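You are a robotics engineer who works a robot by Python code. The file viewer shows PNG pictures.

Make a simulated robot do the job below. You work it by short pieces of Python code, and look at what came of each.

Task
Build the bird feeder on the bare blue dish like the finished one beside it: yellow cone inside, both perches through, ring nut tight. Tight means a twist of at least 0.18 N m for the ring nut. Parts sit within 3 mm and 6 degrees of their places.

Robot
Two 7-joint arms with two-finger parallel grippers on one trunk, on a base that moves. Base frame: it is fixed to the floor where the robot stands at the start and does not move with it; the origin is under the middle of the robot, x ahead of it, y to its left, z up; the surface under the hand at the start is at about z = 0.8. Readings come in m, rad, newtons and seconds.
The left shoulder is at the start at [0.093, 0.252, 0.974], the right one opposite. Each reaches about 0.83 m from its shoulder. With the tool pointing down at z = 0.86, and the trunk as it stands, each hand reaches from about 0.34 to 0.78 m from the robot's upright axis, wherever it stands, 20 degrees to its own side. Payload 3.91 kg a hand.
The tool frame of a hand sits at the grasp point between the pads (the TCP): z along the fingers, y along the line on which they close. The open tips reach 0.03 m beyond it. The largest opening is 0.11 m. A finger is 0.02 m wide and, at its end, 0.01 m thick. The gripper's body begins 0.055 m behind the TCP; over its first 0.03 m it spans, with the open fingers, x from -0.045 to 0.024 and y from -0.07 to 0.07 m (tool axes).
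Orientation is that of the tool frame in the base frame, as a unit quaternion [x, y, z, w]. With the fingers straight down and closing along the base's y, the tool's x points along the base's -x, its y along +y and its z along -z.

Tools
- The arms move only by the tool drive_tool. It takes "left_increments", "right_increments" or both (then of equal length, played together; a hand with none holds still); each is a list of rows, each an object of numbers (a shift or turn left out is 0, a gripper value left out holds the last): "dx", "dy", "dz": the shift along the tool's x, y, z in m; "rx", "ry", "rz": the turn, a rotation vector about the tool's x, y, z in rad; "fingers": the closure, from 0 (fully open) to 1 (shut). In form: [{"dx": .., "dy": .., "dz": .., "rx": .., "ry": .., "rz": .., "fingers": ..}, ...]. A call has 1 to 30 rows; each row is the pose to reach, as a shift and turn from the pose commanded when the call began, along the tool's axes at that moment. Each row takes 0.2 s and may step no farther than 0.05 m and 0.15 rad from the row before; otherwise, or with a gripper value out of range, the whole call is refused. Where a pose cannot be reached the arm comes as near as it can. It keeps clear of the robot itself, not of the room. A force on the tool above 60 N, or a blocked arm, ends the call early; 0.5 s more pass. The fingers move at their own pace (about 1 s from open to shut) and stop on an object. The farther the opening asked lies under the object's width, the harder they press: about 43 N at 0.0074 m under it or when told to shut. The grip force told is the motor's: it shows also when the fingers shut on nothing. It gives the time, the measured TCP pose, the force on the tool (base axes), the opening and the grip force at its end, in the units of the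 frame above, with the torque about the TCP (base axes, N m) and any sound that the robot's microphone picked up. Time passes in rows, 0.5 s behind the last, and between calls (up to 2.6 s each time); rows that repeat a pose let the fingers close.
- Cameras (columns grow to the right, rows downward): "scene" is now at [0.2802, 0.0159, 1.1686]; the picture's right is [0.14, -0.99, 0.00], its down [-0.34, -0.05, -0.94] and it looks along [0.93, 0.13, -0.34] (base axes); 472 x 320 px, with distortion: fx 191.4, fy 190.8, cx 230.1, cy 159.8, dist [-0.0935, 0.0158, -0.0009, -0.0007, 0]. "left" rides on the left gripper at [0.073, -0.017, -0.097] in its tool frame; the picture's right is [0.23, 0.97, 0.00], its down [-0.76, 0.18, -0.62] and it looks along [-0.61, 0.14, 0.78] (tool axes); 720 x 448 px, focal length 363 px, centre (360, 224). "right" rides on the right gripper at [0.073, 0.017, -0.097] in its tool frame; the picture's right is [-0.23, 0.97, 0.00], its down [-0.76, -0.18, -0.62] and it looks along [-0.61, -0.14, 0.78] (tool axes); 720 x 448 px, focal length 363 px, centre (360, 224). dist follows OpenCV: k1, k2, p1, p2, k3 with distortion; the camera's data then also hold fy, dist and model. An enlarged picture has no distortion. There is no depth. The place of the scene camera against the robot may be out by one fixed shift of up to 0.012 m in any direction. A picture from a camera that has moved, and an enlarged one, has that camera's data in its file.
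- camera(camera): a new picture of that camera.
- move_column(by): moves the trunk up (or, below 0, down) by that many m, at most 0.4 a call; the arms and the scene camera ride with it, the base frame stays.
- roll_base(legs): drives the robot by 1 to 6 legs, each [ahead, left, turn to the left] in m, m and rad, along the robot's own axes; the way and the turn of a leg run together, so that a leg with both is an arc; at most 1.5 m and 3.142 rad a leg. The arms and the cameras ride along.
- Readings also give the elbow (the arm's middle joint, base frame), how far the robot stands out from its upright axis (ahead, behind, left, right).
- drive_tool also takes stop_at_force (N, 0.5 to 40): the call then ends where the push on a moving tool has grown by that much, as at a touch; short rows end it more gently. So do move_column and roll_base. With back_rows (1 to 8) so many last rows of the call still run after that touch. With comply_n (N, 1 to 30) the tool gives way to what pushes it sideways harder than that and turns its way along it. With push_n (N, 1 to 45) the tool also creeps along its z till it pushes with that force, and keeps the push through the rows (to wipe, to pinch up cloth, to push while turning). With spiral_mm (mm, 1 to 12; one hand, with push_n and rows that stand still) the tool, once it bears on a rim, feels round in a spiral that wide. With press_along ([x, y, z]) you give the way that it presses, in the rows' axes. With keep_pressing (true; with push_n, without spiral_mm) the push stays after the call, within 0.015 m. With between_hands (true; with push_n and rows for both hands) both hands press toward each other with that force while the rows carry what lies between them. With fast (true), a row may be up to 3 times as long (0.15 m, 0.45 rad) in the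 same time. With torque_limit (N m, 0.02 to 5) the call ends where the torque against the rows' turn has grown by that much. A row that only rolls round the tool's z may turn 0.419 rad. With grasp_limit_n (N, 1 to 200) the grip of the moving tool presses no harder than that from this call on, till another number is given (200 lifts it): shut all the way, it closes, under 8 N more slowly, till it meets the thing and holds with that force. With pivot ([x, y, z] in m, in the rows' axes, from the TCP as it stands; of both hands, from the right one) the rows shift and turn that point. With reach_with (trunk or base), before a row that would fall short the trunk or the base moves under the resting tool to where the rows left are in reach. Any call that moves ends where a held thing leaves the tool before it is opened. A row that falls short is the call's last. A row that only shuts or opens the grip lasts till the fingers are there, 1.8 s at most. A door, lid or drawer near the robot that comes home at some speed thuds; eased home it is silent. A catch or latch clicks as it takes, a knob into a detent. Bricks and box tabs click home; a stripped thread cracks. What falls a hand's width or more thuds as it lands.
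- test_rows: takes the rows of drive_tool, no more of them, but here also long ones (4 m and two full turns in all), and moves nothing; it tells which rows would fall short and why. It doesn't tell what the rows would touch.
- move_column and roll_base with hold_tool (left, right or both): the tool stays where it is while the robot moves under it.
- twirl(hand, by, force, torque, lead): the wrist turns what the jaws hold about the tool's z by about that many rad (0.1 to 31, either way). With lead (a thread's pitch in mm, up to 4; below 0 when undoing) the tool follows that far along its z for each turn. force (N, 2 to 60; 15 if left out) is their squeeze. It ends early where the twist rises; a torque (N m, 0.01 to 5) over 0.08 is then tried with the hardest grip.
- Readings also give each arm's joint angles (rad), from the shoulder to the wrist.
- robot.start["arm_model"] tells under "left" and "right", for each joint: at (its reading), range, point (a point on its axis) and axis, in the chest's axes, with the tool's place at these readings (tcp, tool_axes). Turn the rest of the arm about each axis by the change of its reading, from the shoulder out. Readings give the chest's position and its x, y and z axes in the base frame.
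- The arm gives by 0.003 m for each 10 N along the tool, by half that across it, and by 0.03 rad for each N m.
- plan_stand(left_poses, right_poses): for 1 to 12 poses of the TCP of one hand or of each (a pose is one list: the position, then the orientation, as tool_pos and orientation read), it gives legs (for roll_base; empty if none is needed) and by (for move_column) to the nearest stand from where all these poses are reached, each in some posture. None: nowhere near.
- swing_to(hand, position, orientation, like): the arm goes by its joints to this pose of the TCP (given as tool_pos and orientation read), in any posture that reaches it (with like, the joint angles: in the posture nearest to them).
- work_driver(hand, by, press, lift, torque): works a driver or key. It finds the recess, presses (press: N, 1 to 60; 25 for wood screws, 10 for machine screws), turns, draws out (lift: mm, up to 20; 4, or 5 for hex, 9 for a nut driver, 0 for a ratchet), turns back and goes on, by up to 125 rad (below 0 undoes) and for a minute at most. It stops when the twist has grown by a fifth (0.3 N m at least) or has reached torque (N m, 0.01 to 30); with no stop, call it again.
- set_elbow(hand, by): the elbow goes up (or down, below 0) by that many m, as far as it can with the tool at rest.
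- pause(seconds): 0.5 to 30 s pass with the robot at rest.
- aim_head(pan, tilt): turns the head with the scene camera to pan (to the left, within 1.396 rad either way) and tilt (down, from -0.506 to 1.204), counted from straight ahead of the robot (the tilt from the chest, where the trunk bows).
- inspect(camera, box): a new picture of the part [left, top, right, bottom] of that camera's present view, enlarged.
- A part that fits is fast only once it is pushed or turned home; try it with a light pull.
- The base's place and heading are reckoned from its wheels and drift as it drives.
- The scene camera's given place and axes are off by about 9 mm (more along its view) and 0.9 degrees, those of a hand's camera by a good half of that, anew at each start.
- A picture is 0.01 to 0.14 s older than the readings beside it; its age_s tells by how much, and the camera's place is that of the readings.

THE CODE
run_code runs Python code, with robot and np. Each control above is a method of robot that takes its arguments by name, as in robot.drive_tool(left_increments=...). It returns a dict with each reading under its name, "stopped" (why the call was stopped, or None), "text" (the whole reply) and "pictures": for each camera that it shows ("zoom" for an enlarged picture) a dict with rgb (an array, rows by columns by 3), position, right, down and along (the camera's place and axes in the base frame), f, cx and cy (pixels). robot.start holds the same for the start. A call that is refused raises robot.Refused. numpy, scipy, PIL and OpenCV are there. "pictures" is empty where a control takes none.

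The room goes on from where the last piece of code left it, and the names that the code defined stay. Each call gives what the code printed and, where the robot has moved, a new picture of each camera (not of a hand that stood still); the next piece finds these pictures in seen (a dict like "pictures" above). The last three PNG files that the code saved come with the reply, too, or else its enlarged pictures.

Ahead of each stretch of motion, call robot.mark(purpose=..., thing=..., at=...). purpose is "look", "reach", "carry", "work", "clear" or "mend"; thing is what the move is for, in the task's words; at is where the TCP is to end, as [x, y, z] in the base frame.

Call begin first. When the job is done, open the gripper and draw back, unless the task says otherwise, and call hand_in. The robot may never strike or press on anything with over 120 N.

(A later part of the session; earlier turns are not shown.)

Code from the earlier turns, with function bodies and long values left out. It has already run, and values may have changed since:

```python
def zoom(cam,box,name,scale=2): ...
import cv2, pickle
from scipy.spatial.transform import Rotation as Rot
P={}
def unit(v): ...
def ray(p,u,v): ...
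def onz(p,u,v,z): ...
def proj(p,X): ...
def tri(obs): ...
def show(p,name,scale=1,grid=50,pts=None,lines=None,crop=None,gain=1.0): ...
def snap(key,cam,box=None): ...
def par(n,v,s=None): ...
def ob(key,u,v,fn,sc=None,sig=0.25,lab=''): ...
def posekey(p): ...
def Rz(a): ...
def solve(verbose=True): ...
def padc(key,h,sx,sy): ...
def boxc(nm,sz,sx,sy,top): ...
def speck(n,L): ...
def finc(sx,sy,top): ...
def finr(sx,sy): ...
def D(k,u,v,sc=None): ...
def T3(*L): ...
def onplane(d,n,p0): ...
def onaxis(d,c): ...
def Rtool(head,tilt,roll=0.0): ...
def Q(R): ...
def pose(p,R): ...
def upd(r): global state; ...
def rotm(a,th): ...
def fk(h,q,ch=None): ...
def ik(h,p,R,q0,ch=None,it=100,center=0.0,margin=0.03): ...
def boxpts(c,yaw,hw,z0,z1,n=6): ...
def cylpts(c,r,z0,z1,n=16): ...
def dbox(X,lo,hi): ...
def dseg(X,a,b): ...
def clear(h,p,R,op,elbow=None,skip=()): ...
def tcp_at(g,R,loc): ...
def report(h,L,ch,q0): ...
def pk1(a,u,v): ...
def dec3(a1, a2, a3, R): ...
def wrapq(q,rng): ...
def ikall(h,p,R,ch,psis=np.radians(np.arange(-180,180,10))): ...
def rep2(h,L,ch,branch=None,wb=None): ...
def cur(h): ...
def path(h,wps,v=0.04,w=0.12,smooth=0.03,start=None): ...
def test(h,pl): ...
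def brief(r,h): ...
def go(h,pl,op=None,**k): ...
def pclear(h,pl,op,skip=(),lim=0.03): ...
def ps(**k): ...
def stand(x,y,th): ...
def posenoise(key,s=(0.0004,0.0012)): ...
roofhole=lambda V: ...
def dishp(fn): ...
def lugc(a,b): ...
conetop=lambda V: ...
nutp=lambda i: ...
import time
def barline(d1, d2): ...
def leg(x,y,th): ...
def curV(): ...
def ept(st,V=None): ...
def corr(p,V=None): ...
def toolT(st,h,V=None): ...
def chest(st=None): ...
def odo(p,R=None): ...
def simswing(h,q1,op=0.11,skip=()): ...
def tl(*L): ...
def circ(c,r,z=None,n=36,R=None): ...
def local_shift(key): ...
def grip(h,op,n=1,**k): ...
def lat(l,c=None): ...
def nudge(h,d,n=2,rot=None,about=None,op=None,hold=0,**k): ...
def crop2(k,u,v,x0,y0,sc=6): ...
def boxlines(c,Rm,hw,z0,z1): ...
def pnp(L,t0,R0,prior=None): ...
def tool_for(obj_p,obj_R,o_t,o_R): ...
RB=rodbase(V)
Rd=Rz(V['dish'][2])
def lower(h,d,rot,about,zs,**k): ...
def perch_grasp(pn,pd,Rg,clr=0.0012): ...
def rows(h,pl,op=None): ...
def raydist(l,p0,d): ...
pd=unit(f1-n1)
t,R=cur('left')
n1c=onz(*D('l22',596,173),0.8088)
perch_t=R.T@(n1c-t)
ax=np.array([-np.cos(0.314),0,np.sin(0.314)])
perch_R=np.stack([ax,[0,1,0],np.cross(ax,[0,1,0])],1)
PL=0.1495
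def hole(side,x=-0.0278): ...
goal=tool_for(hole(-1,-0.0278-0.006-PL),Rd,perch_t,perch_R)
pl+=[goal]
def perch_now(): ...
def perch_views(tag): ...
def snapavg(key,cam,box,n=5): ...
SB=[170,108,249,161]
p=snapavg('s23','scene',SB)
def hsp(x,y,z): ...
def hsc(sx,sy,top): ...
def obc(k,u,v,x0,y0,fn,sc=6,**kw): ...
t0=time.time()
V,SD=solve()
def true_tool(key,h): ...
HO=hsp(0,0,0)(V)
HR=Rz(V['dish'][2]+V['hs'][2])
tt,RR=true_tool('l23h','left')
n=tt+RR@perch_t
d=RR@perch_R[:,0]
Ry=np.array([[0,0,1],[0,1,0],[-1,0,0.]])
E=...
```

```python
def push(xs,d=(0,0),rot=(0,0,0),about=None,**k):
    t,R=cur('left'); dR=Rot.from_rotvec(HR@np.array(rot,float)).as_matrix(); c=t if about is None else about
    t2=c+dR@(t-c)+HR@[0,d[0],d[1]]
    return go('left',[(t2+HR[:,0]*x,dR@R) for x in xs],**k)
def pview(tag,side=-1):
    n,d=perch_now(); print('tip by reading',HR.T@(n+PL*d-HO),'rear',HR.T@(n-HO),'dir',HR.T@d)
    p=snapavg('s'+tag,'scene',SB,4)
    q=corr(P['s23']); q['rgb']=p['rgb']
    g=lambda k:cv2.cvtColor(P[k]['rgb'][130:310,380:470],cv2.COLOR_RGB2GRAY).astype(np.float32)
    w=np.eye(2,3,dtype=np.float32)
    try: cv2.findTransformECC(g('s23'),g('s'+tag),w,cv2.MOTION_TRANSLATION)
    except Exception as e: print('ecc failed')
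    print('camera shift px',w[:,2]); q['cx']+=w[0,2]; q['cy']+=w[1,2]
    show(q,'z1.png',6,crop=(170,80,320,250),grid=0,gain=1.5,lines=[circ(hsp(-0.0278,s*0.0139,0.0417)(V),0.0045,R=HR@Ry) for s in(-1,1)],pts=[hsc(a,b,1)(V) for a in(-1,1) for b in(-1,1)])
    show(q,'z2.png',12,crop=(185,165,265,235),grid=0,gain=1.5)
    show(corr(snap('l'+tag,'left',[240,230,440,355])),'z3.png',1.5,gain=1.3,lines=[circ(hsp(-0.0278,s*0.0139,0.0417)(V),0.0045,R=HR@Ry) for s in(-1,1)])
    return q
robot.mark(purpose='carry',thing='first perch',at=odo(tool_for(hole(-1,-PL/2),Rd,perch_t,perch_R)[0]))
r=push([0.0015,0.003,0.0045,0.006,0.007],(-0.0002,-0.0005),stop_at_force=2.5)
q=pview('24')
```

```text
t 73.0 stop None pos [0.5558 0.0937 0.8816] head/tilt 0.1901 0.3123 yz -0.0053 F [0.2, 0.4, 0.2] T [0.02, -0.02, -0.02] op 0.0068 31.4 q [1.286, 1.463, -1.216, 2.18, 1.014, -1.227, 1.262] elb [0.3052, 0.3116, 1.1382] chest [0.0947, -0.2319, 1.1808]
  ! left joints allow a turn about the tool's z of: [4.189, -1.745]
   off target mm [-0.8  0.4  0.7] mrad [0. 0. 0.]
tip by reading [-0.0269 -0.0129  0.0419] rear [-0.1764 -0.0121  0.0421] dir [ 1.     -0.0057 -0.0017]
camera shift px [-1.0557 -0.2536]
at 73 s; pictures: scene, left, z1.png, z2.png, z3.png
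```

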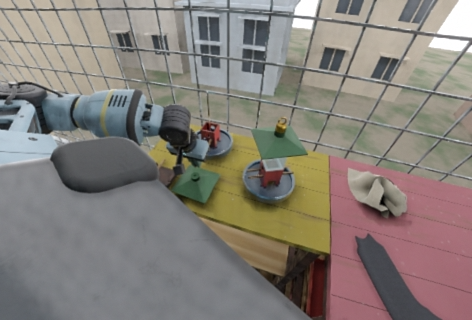

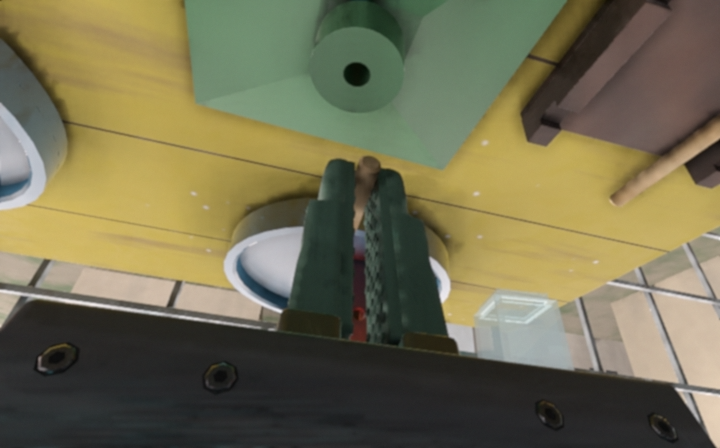

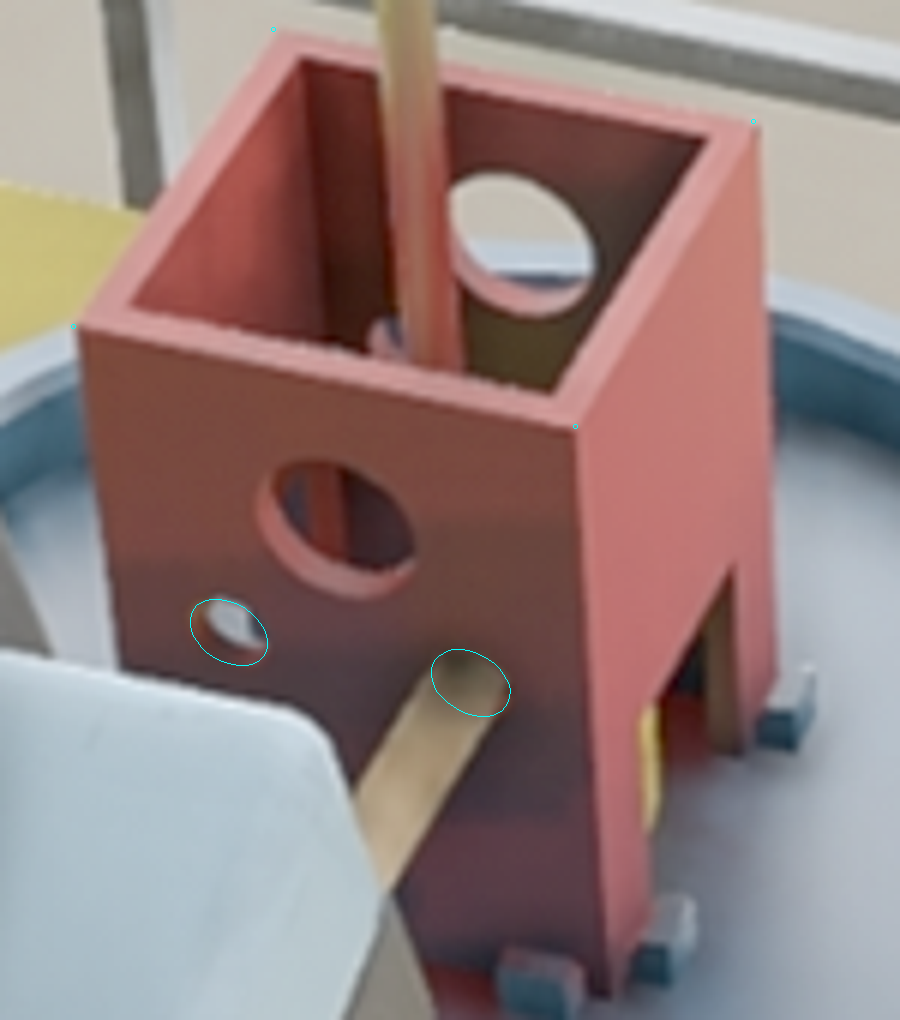

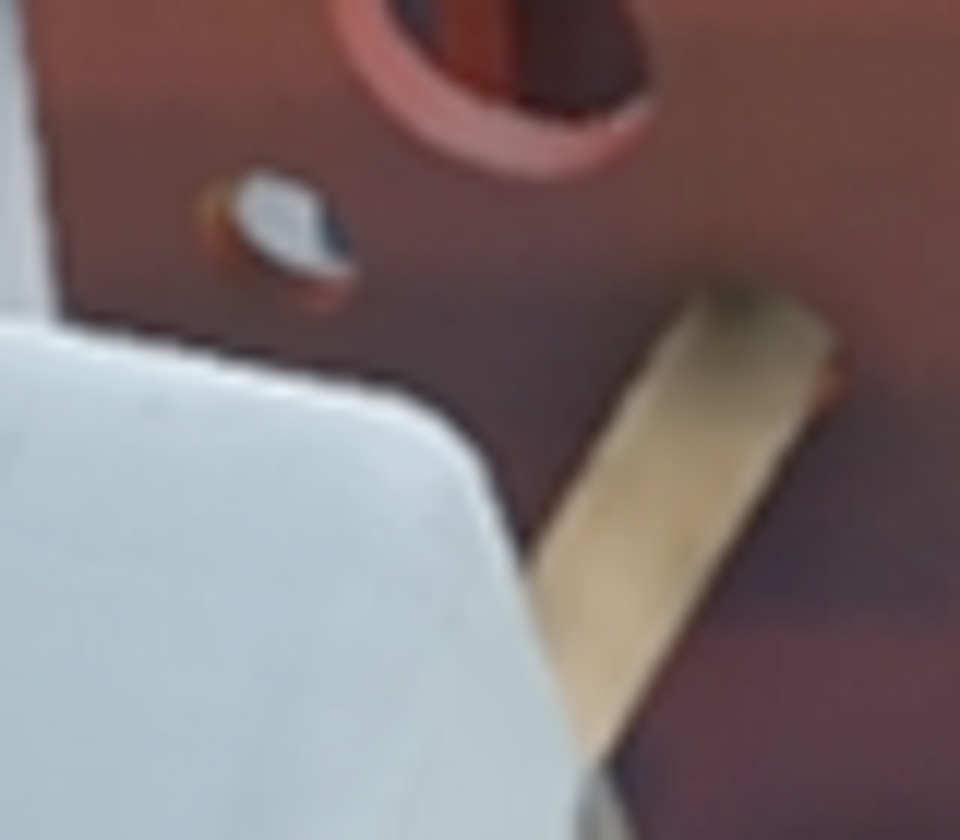

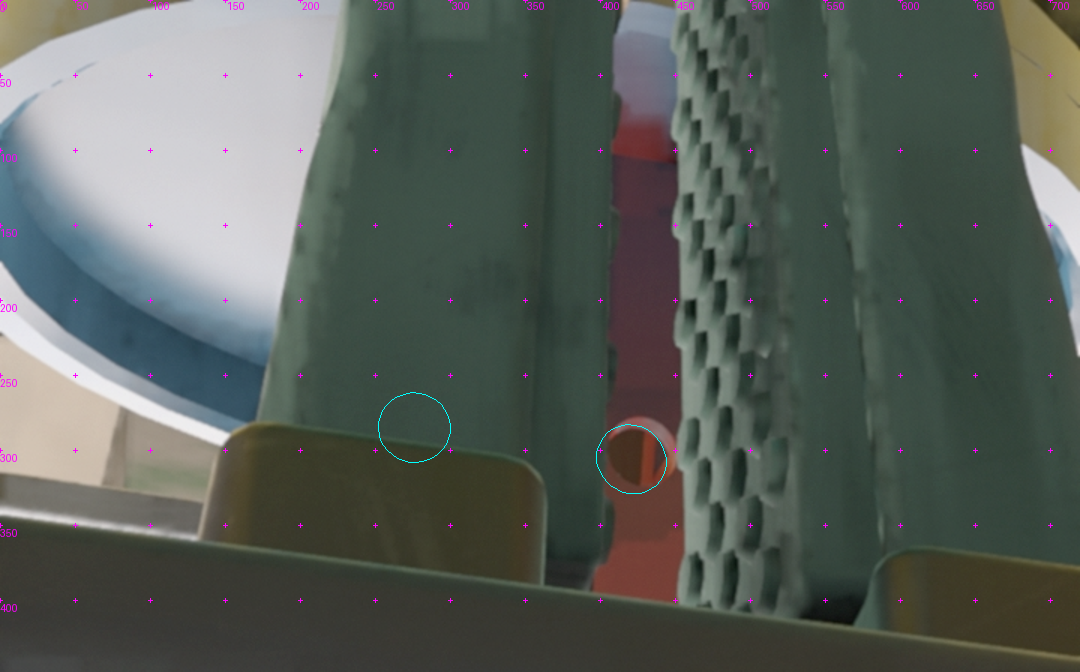

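```python
r=push([0.002,0.004,0.006,0.009,0.012],(-0.0002,-0.0002),stop_at_force=2.5)
q=pview('25')
```

```text
t 74.3 stop None pos [0.5674 0.0942 0.8821] head/tilt 0.1901 0.3123 yz -0.0053 F [-0.6, -0.4, -0.7] T [0.02, -0.01, 0.0] op 0.0068 31.7 q [1.295, 1.438, -1.206, 2.135, 1.03, -1.232, 1.23] elb [0.3136, 0.3104, 1.1352] chest [0.0947, -0.2319, 1.1808]
  ! left joints allow a turn about the tool's z of: [4.189, -1.745]
   off target mm [-0.2 -1.6  0.7] mrad [0. 0. 0.]
tip by reading [-0.0155 -0.0147  0.0424] rear [-0.165  -0.0138  0.0426] dir [ 1.     -0.0057 -0.0017]
camera shift px [0.0459 0.0505]
at 74 s; pictures: scene, left, z1.png, z2.png, z3.png
```

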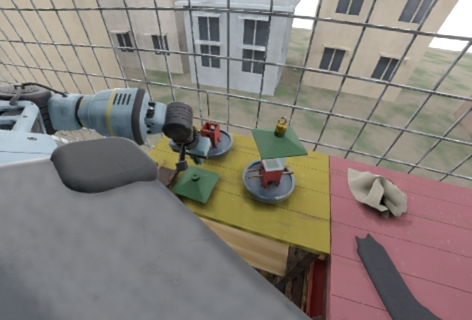

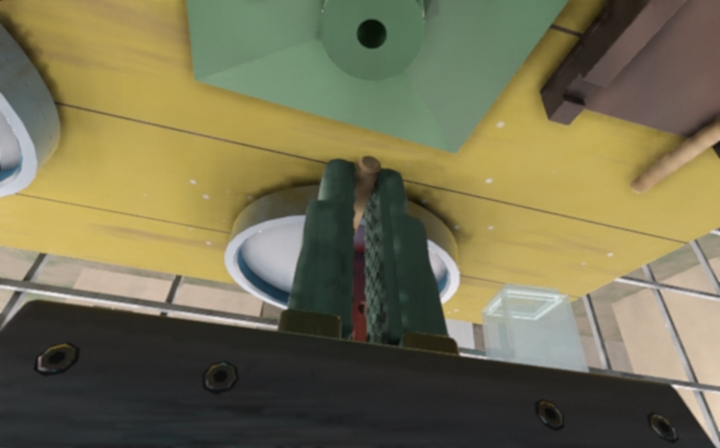

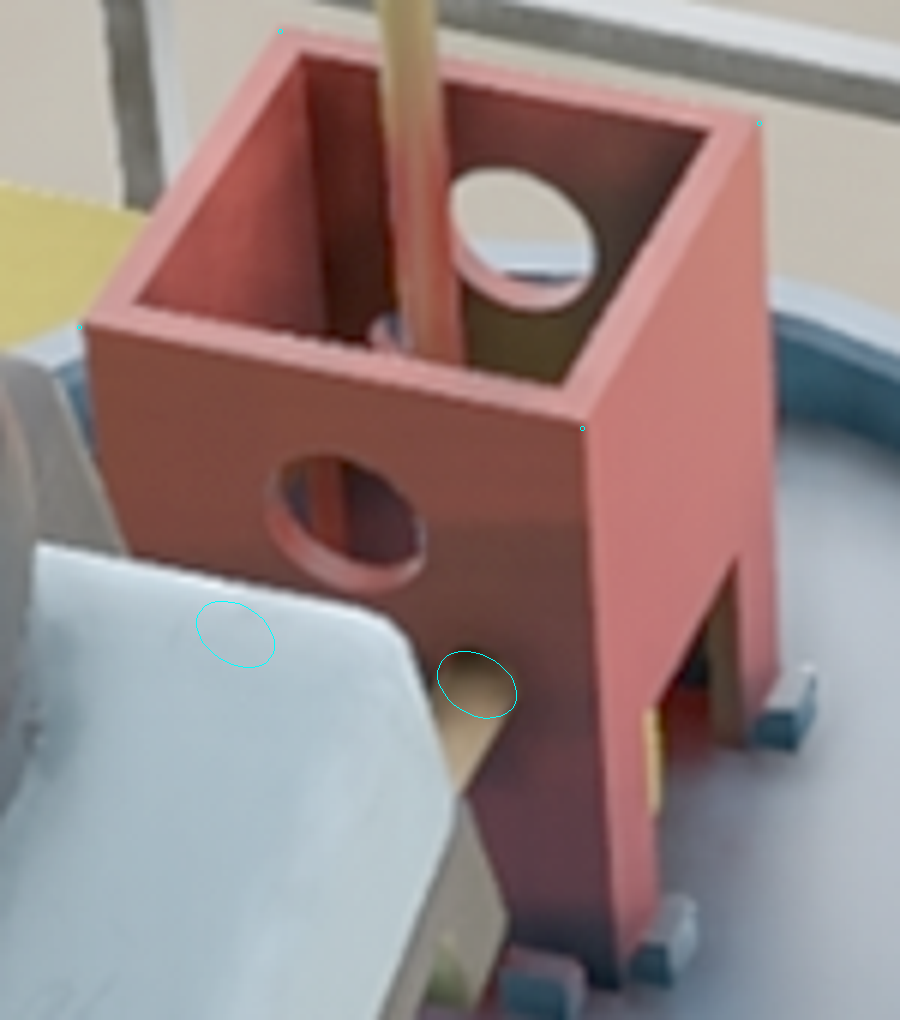

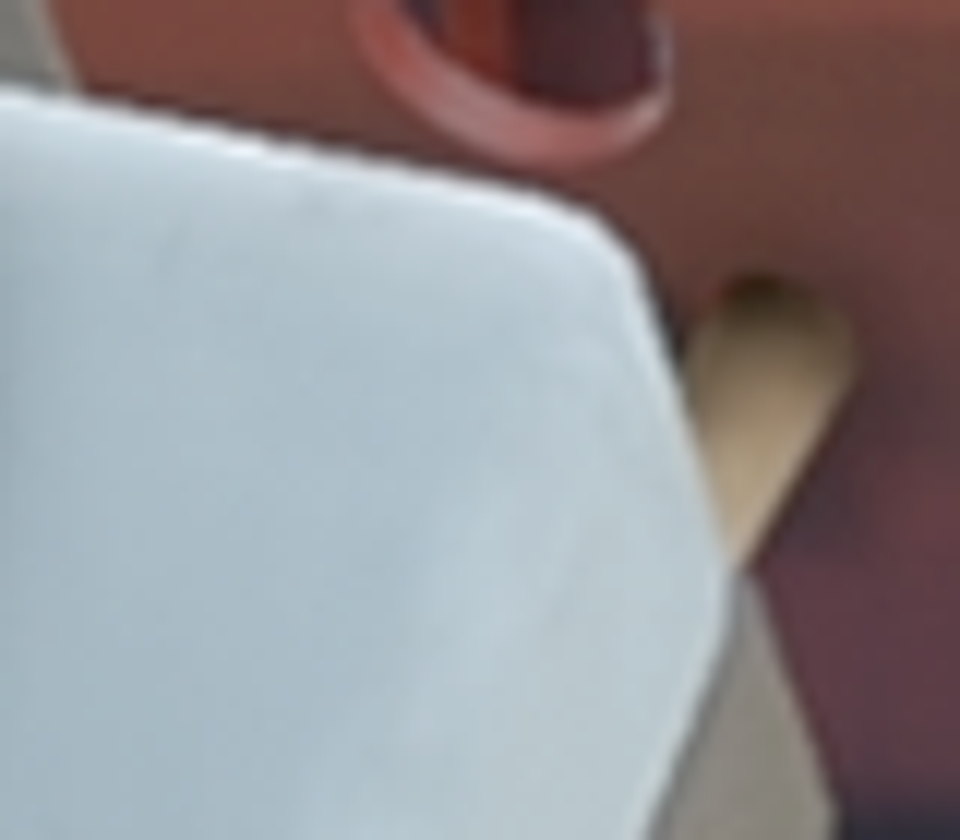

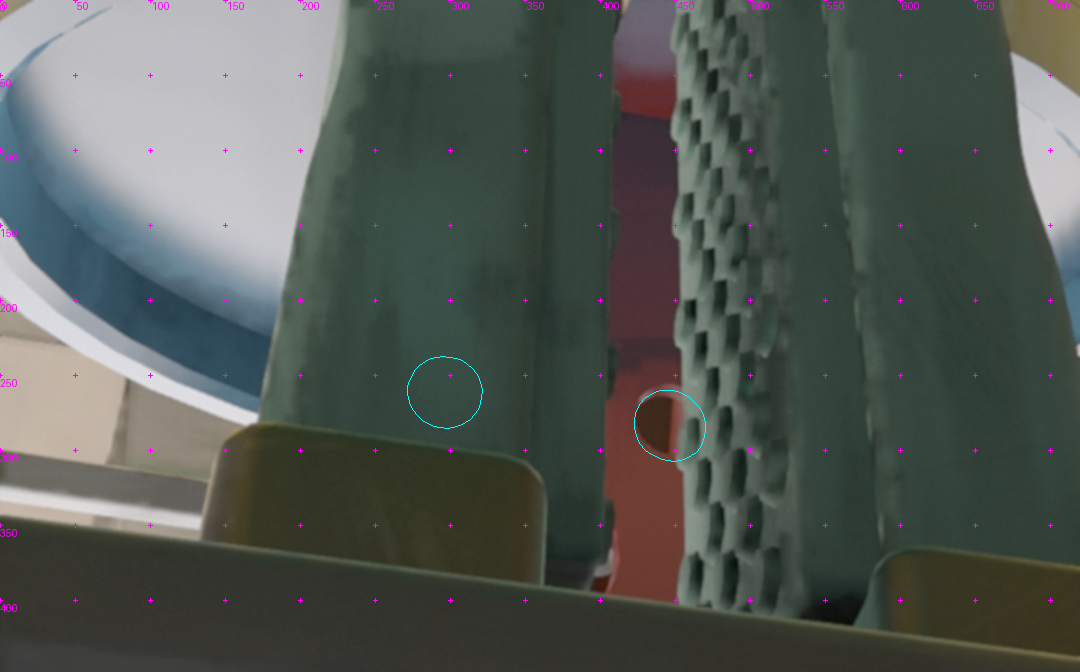

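```python
r=push([0.002,0.006,0.011,0.016,0.021,0.026,0.031,0.035],(0.0006,-0.0005),stop_at_force=2.5)
q=pview('26')
show(snap('l26r','left',[170,90,530,315]),'z2.png',1.5)
```

```text
t 76.3 stop None pos [0.6026 0.1022 0.88  ] head/tilt 0.1881 0.3163 yz -0.0054 F [0.0, 0.3, -0.1] T [0.0, -0.01, 0.01] op 0.0068 31.8 q [1.312, 1.381, -1.183, 2.005, 1.063, -1.234, 1.138] elb [0.3256, 0.301, 1.1244] chest [0.0947, -0.2319, 1.1808]
  ! left joints allow a turn about the tool's z of: [4.189, -1.92]
   off target mm [ 1.   0.6 -1.6] mrad [ 0.7 -3.9 -2. ]
tip by reading [ 0.0208 -0.0139  0.0408] rear [-0.1287 -0.0128  0.0405] dir [ 1.     -0.0077  0.0023]
camera shift px [0.0012 0.041 ]
at 76 s; pictures: scene, left, z1.png, z3.png, z2.png
```

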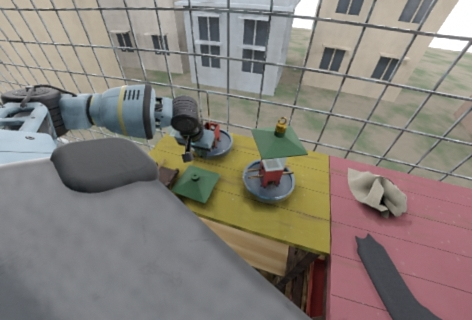

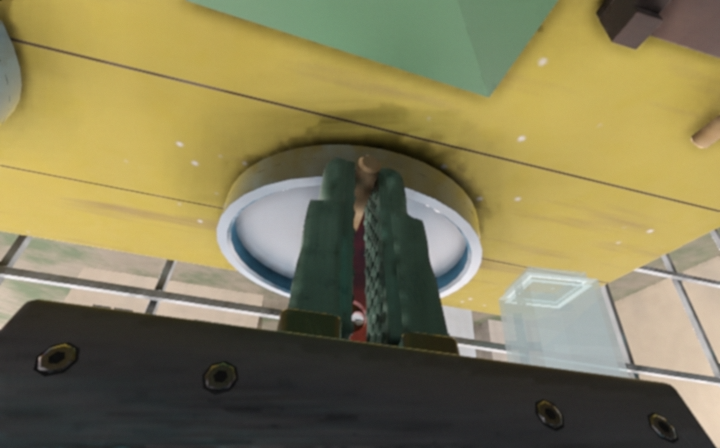

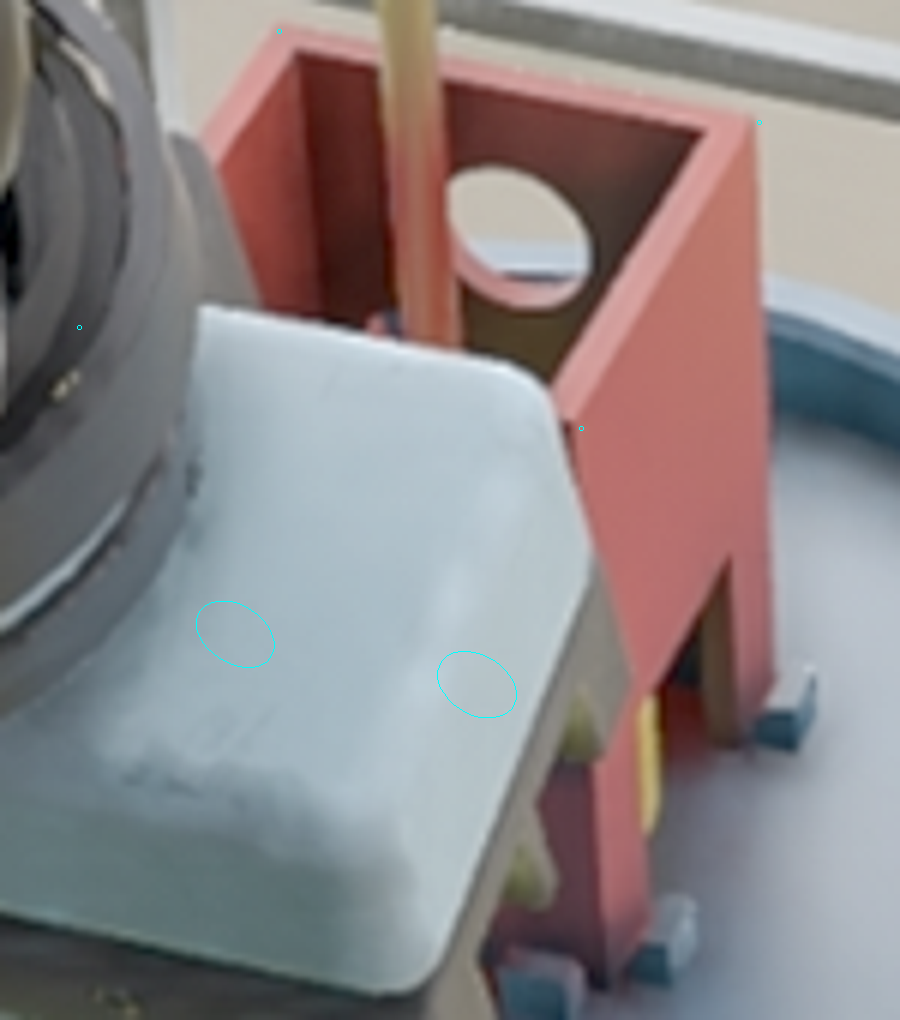

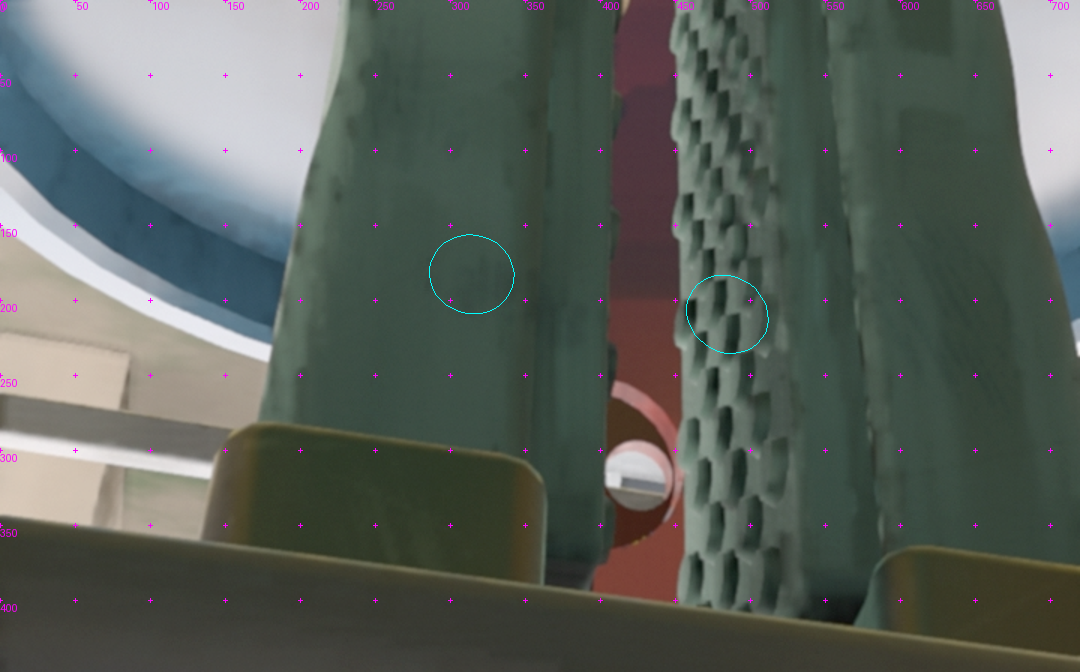

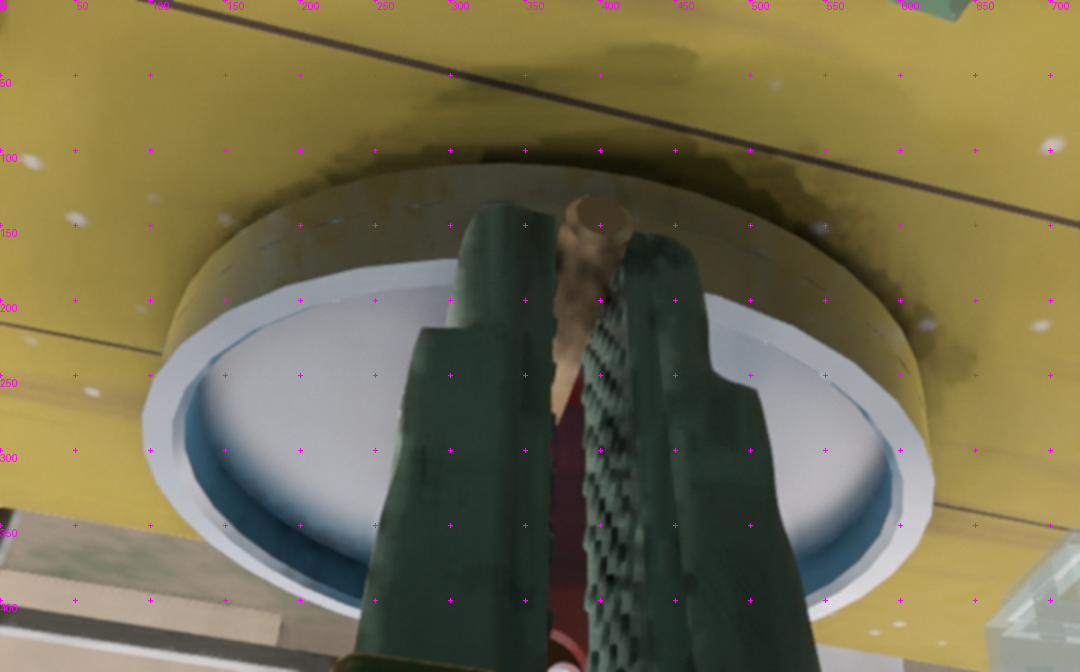

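```python
perch_R=perch_R@Rot.from_rotvec([0,-0.003,0.007]).as_matrix()
n,d=perch_now(); tip=n+PL*d
h=onplane(D('l26',637,475),HR[:,0],HO+HR[:,0]*0.0245)
print('far left hole',HR.T@(h-HO),'tip',HR.T@(tip-HO),'dir',HR.T@d,'tip - far right hole',HR.T@(tip-h)+[0,0.0278,0])
for k,u,v in [('l24',641,452),('l25',669,420)]:
    t,R=toolT(P[k]['state'],'left'); n=t+R@perch_t; d=R@perch_R[:,0]; h=onplane(D(k,u,v),HR[:,0],HO-HR[:,0]*0.0275); s=((h-n)@HR[:,0]); print(k,HR.T@(n+s*d-h)+[0,0.0278,0])
```

```text
far left hole [0.0245 0.0147 0.0418] tip [ 0.0208 -0.0129  0.0413] dir [ 1.     -0.0007  0.0052] tip - far right hole [-0.0037  0.0002 -0.0006]
l24 [-0.      0.0009  0.0018]
l25 [-0.      0.0004  0.0019]
at 76 s; pictures: none, as the robot has not moved
```

```python
r=push([0.001,0.0025,0.004,0.0055,0.007,0.008],(0.0,0.0005),stop_at_force=2.5)
q=pview('27')
show(q,'z2.png',2)
```

```text
t 78.2 stop None pos [0.61   0.1046 0.8797] head/tilt 0.1881 0.3183 yz -0.0056 F [-1.0, 0.3, 1.2] T [0.0, -0.11, -0.04] op 0.0068 32.0 q [1.316, 1.367, -1.18, 1.974, 1.065, -1.232, 1.119] elb [0.3305, 0.3009, 1.124] chest [0.0945, -0.2319, 1.1808]
  ! left joints allow a turn about the tool's z of: [4.189, -1.92]
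   off target mm [-0.4  0.8 -0.8] mrad [ 0.2 -2.  -0. ]
tip by reading [ 0.0286 -0.0121  0.0412] rear [-0.1209 -0.0119  0.0402] dir [ 1.     -0.0007  0.0072]
camera shift px [0.0108 0.0532]
at 78 s; pictures: scene, left, z1.png, z3.png, z2.png
```

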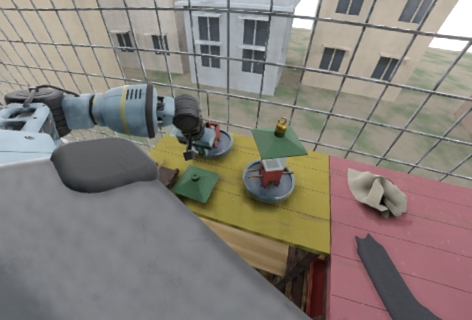

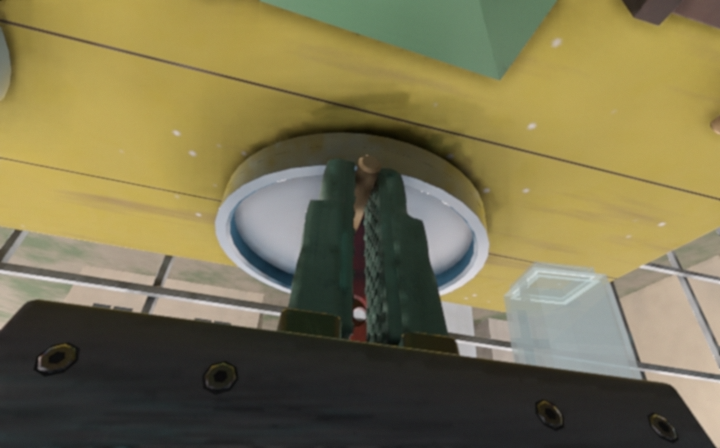

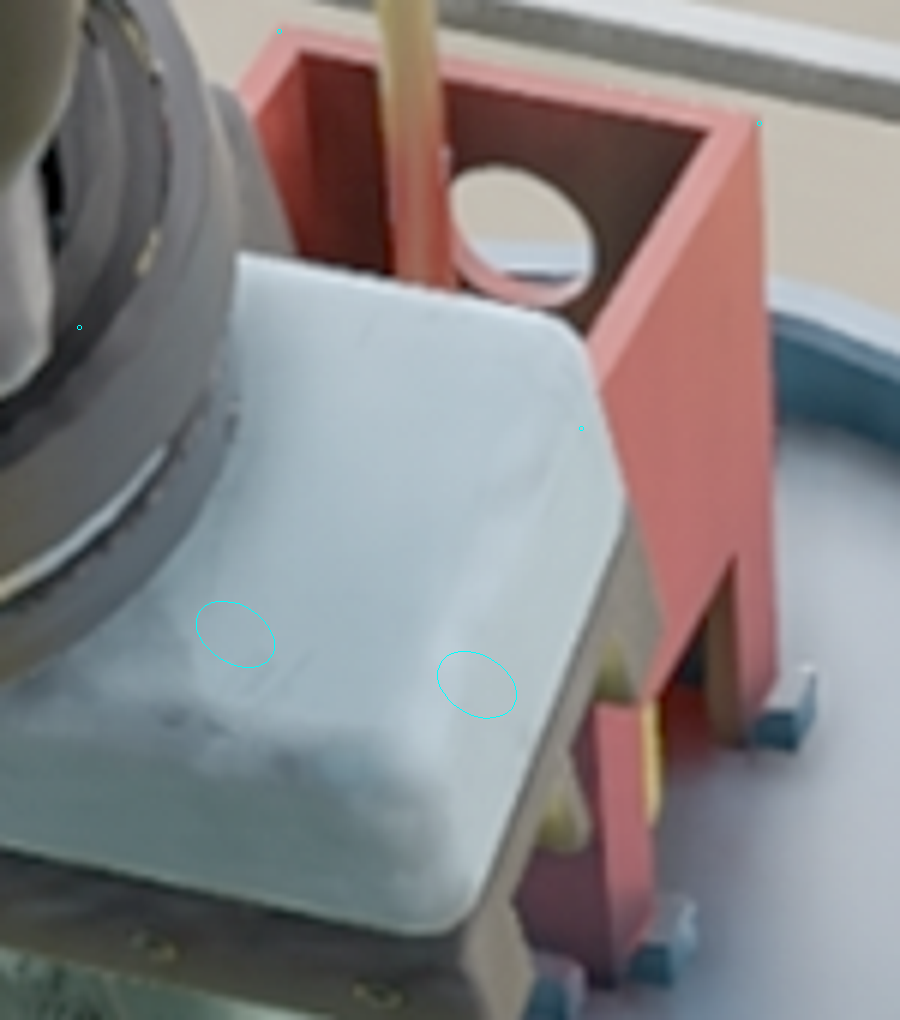

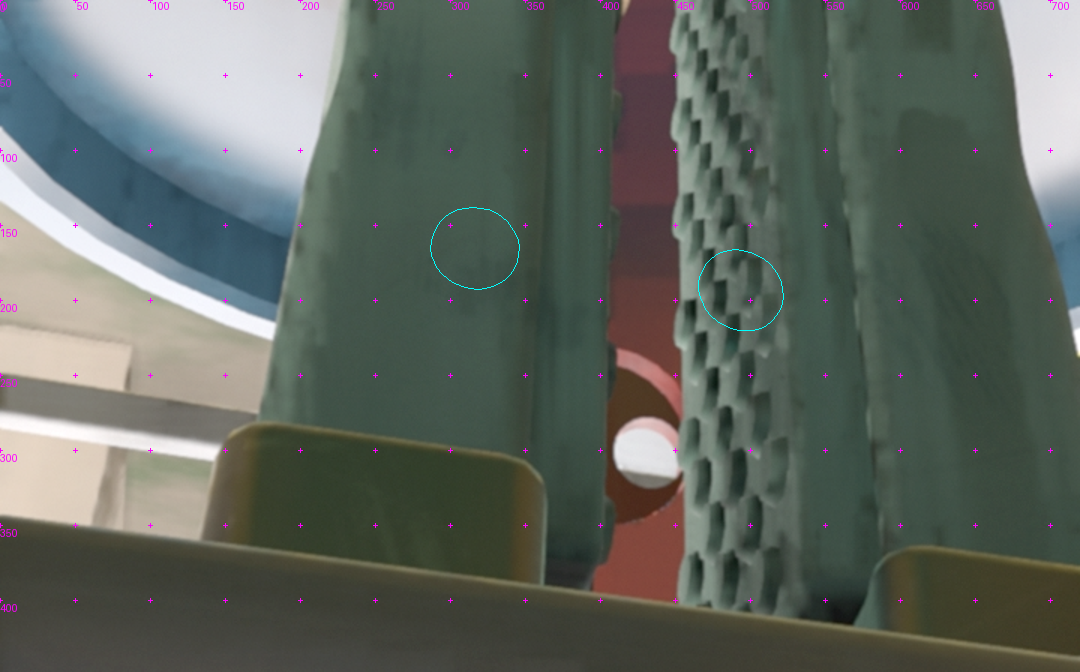

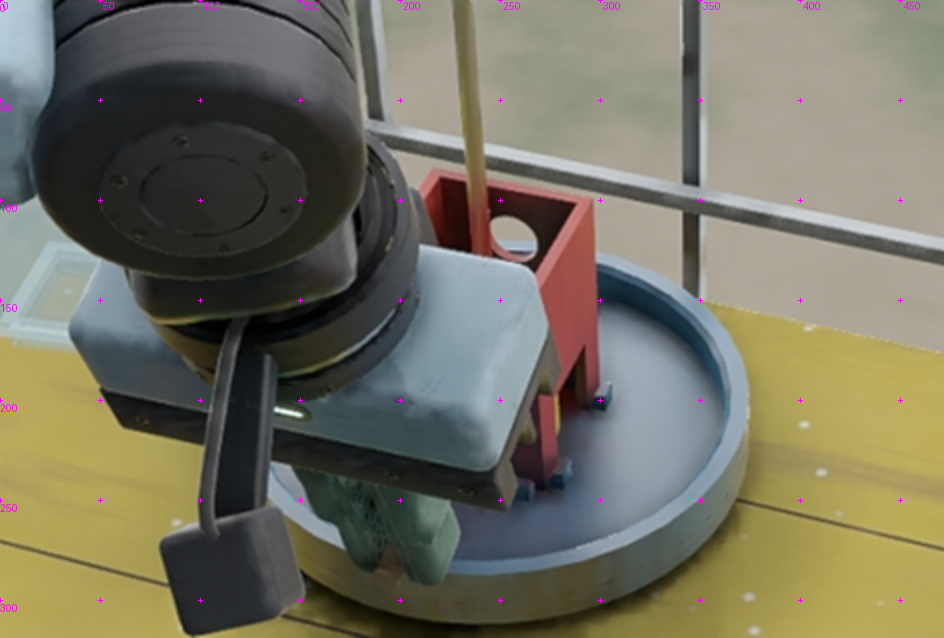

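```python
r=push([0.002,0.005,0.009,0.014,0.019,0.024,0.024,0.024],(0.0,0.0004),stop_at_force=3)
q=pview('28')
show(q,'z2.png',2)
```

```text
t 79.3 stop stopped in row 3 (left hand): the force on the tool changed by as much as was asked; the commanded pose now lies on the row's line, as far along as the tool got pos [0.6134 0.1056 0.8806] head/tilt 0.1881 0.3163 yz -0.0054 F [1.1, -0.7, 0.7] T [-0.01, -0.04, -0.03] op 0.0068 32.0 q [1.318, 1.36, -1.175, 1.962, 1.07, -1.236, 1.11] elb [0.3323, 0.2983, 1.1225] chest [0.0946, -0.2319, 1.1808]
  ! left joints allow a turn about the tool's z of: [4.014, -1.92]
  ! stopped in row 3 (left hand): the force on the tool changed by as much as was asked; the commanded pose now lies on the row's line, as far along as the tool got
   off target mm [-20.2  -3.6   0.5] mrad [-0.2  2.   0. ]
tip by reading [ 0.032  -0.0116  0.0419] rear [-0.1175 -0.0115  0.0411] dir [ 1.     -0.0007  0.0052]
camera shift px [-0.0615  0.0276]
at 79 s; pictures: scene, left, z1.png, z3.png, z2.png
```

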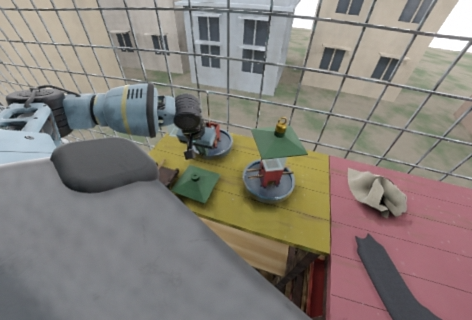

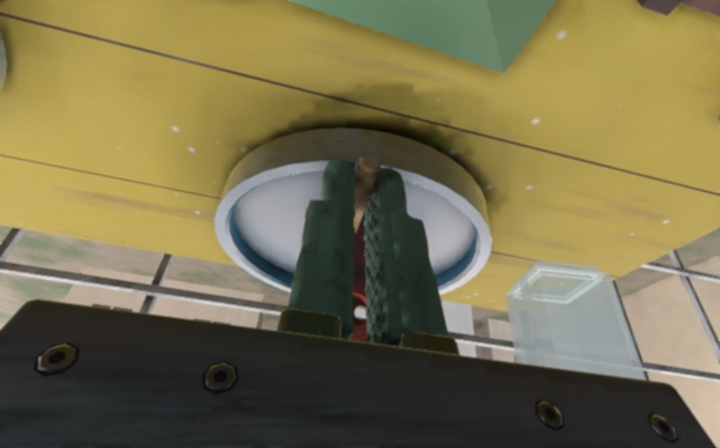

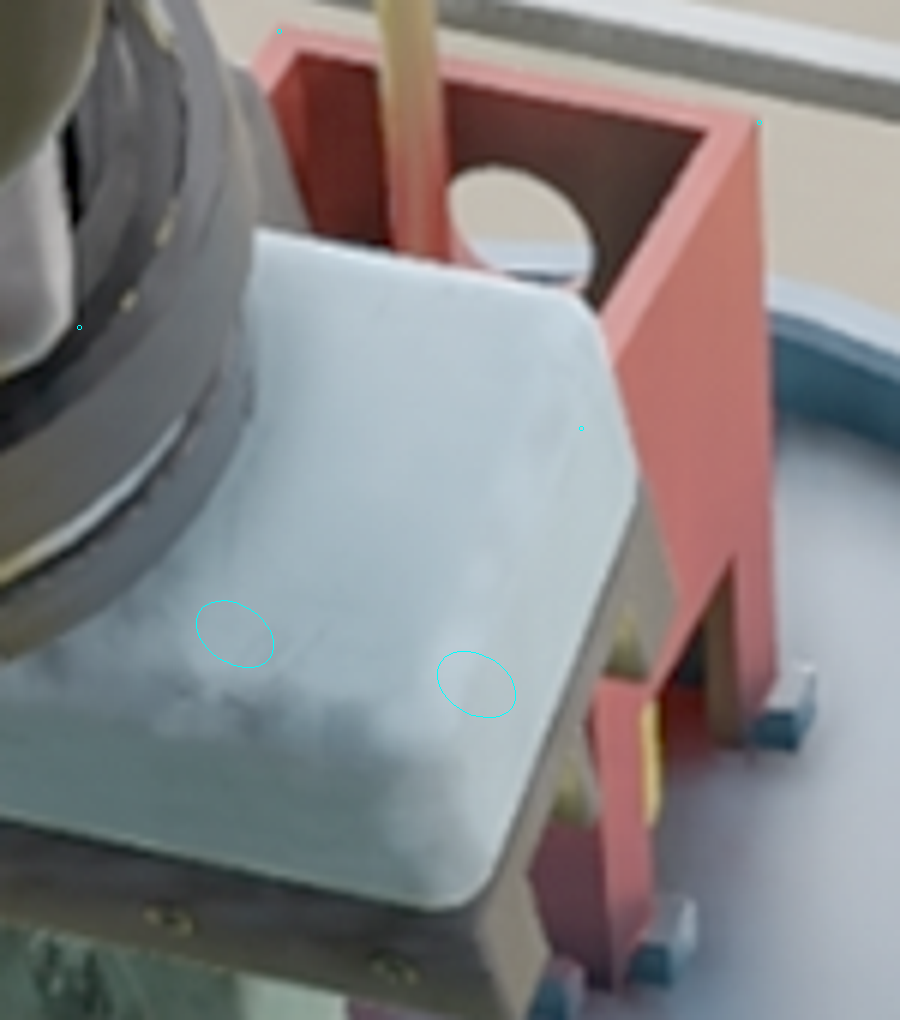

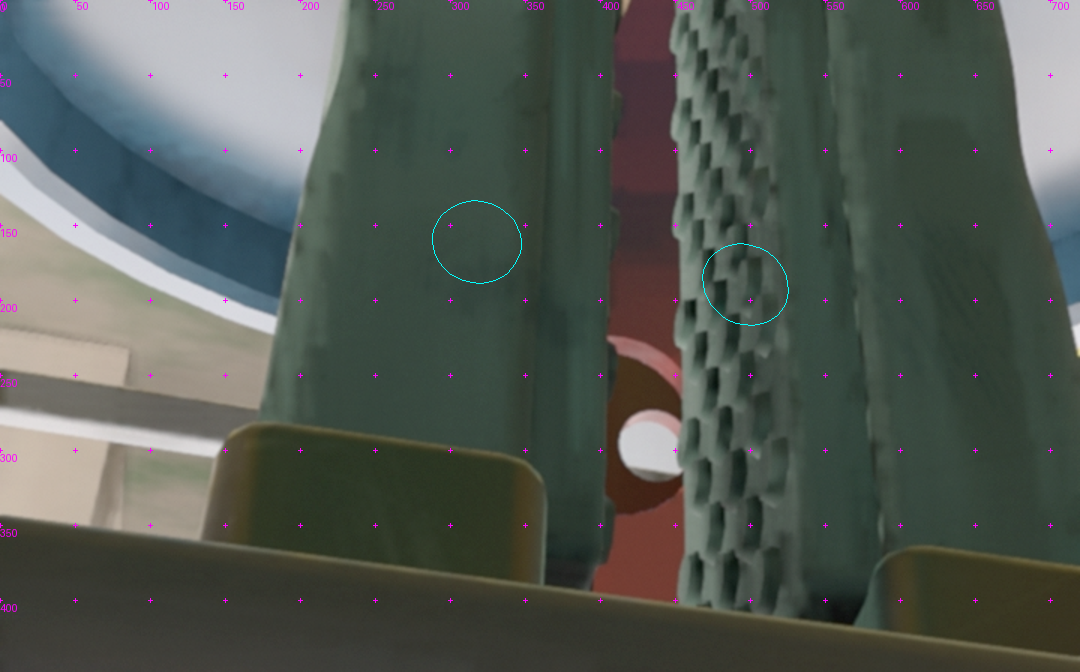

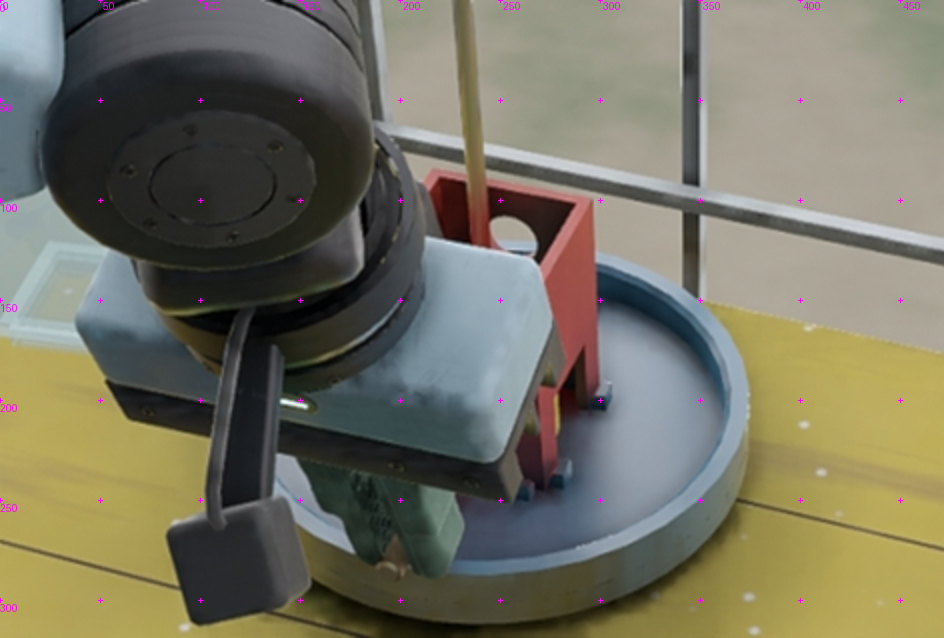

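```python
def mf(h='left',n=3,s=1.0):
    F=[];T=[]
    for i in range(n):
        r=upd(robot.pause(seconds=s)); F.append(r.get(h+'_mean force',r[h+'_wrist_force'])); T.append(r[h+'_wrist_torque'])
    print('F',np.mean(F,0).round(2),'T',np.mean(T,0).round(3)); return np.mean(F,0),np.mean(T,0)
F,T=mf(n=2)
show(snap('l28p','left',[260,130,460,255]),'z1.png',1.5)
for k,u,v in [('l26',637,475.5),('l27',650,453),('l28',655,445.5)]:
    t,R=toolT(P[k]['state'],'left'); n=t+R@perch_t; d=R@perch_R[:,0]; h=onplane(D(k,u,v),HR[:,0],HO+HR[:,0]*0.0248); s=((h-n)@HR[:,0]); print(k,HR.T@(n+s*d-h)+[0,0.0278,0],HR.T@(h-HO))
```

```text
F [-0.04  0.09  1.48] T [ 0.    -0.16  -0.005]
l26 [-0.      0.0001 -0.0005] [0.0248 0.0148 0.0418]
l27 [-0.      0.0004  0.0003] [0.0248 0.0154 0.0409]
l28 [-0.      0.0007  0.0016] [0.0248 0.0155 0.0403]
at 81 s; pictures: scene, z1.png
```

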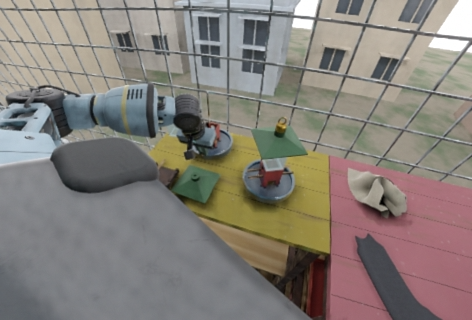

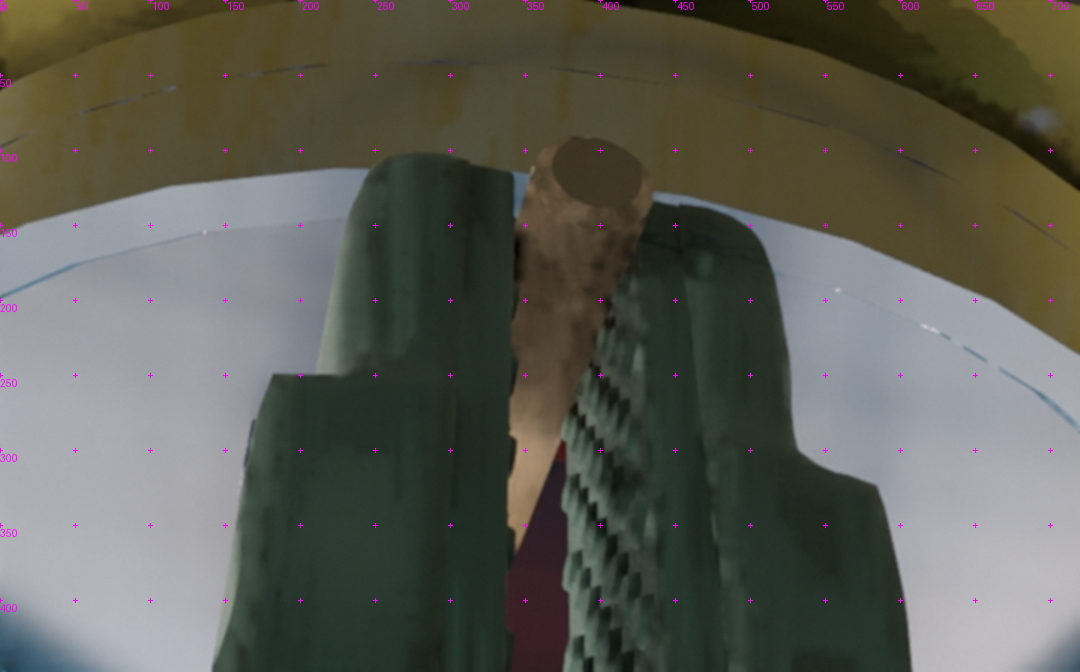

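```python
r=push([0.0005,0.002,0.004,0.007,0.010,0.010,0.010,0.010],(0.0,0.0009),rot=(0,-0.003,0),stop_at_force=4)
q=pview('29')
show(q,'z2.png',2)
```

```text
t 83.2 stop None pos [0.6236 0.1078 0.8788] head/tilt 0.1881 0.3143 yz -0.0052 F [0.0, -0.4, 0.1] T [-0.02, 0.0, -0.01] op 0.0068 32.2 q [1.325, 1.342, -1.168, 1.92, 1.08, -1.237, 1.079] elb [0.336, 0.2952, 1.121] chest [0.0946, -0.2319, 1.1808]
  ! left_mean force: [0.5, -0.08, -0.23]
  ! right_mean force: [-0.07, 0.05, 0.01]
  ! left joints allow a turn about the tool's z of: [4.014, -1.92]
   off target mm [ 0.4  0.3 -2.3] mrad [-0.8  9.2 -2.1]
tip by reading [ 0.0424 -0.0115  0.0398] rear [-0.1071 -0.0114  0.0393] dir [ 1.     -0.0007  0.0033]
camera shift px [0.0672 0.0421]
at 83 s; pictures: scene, left, z1.png, z3.png, z2.png
```

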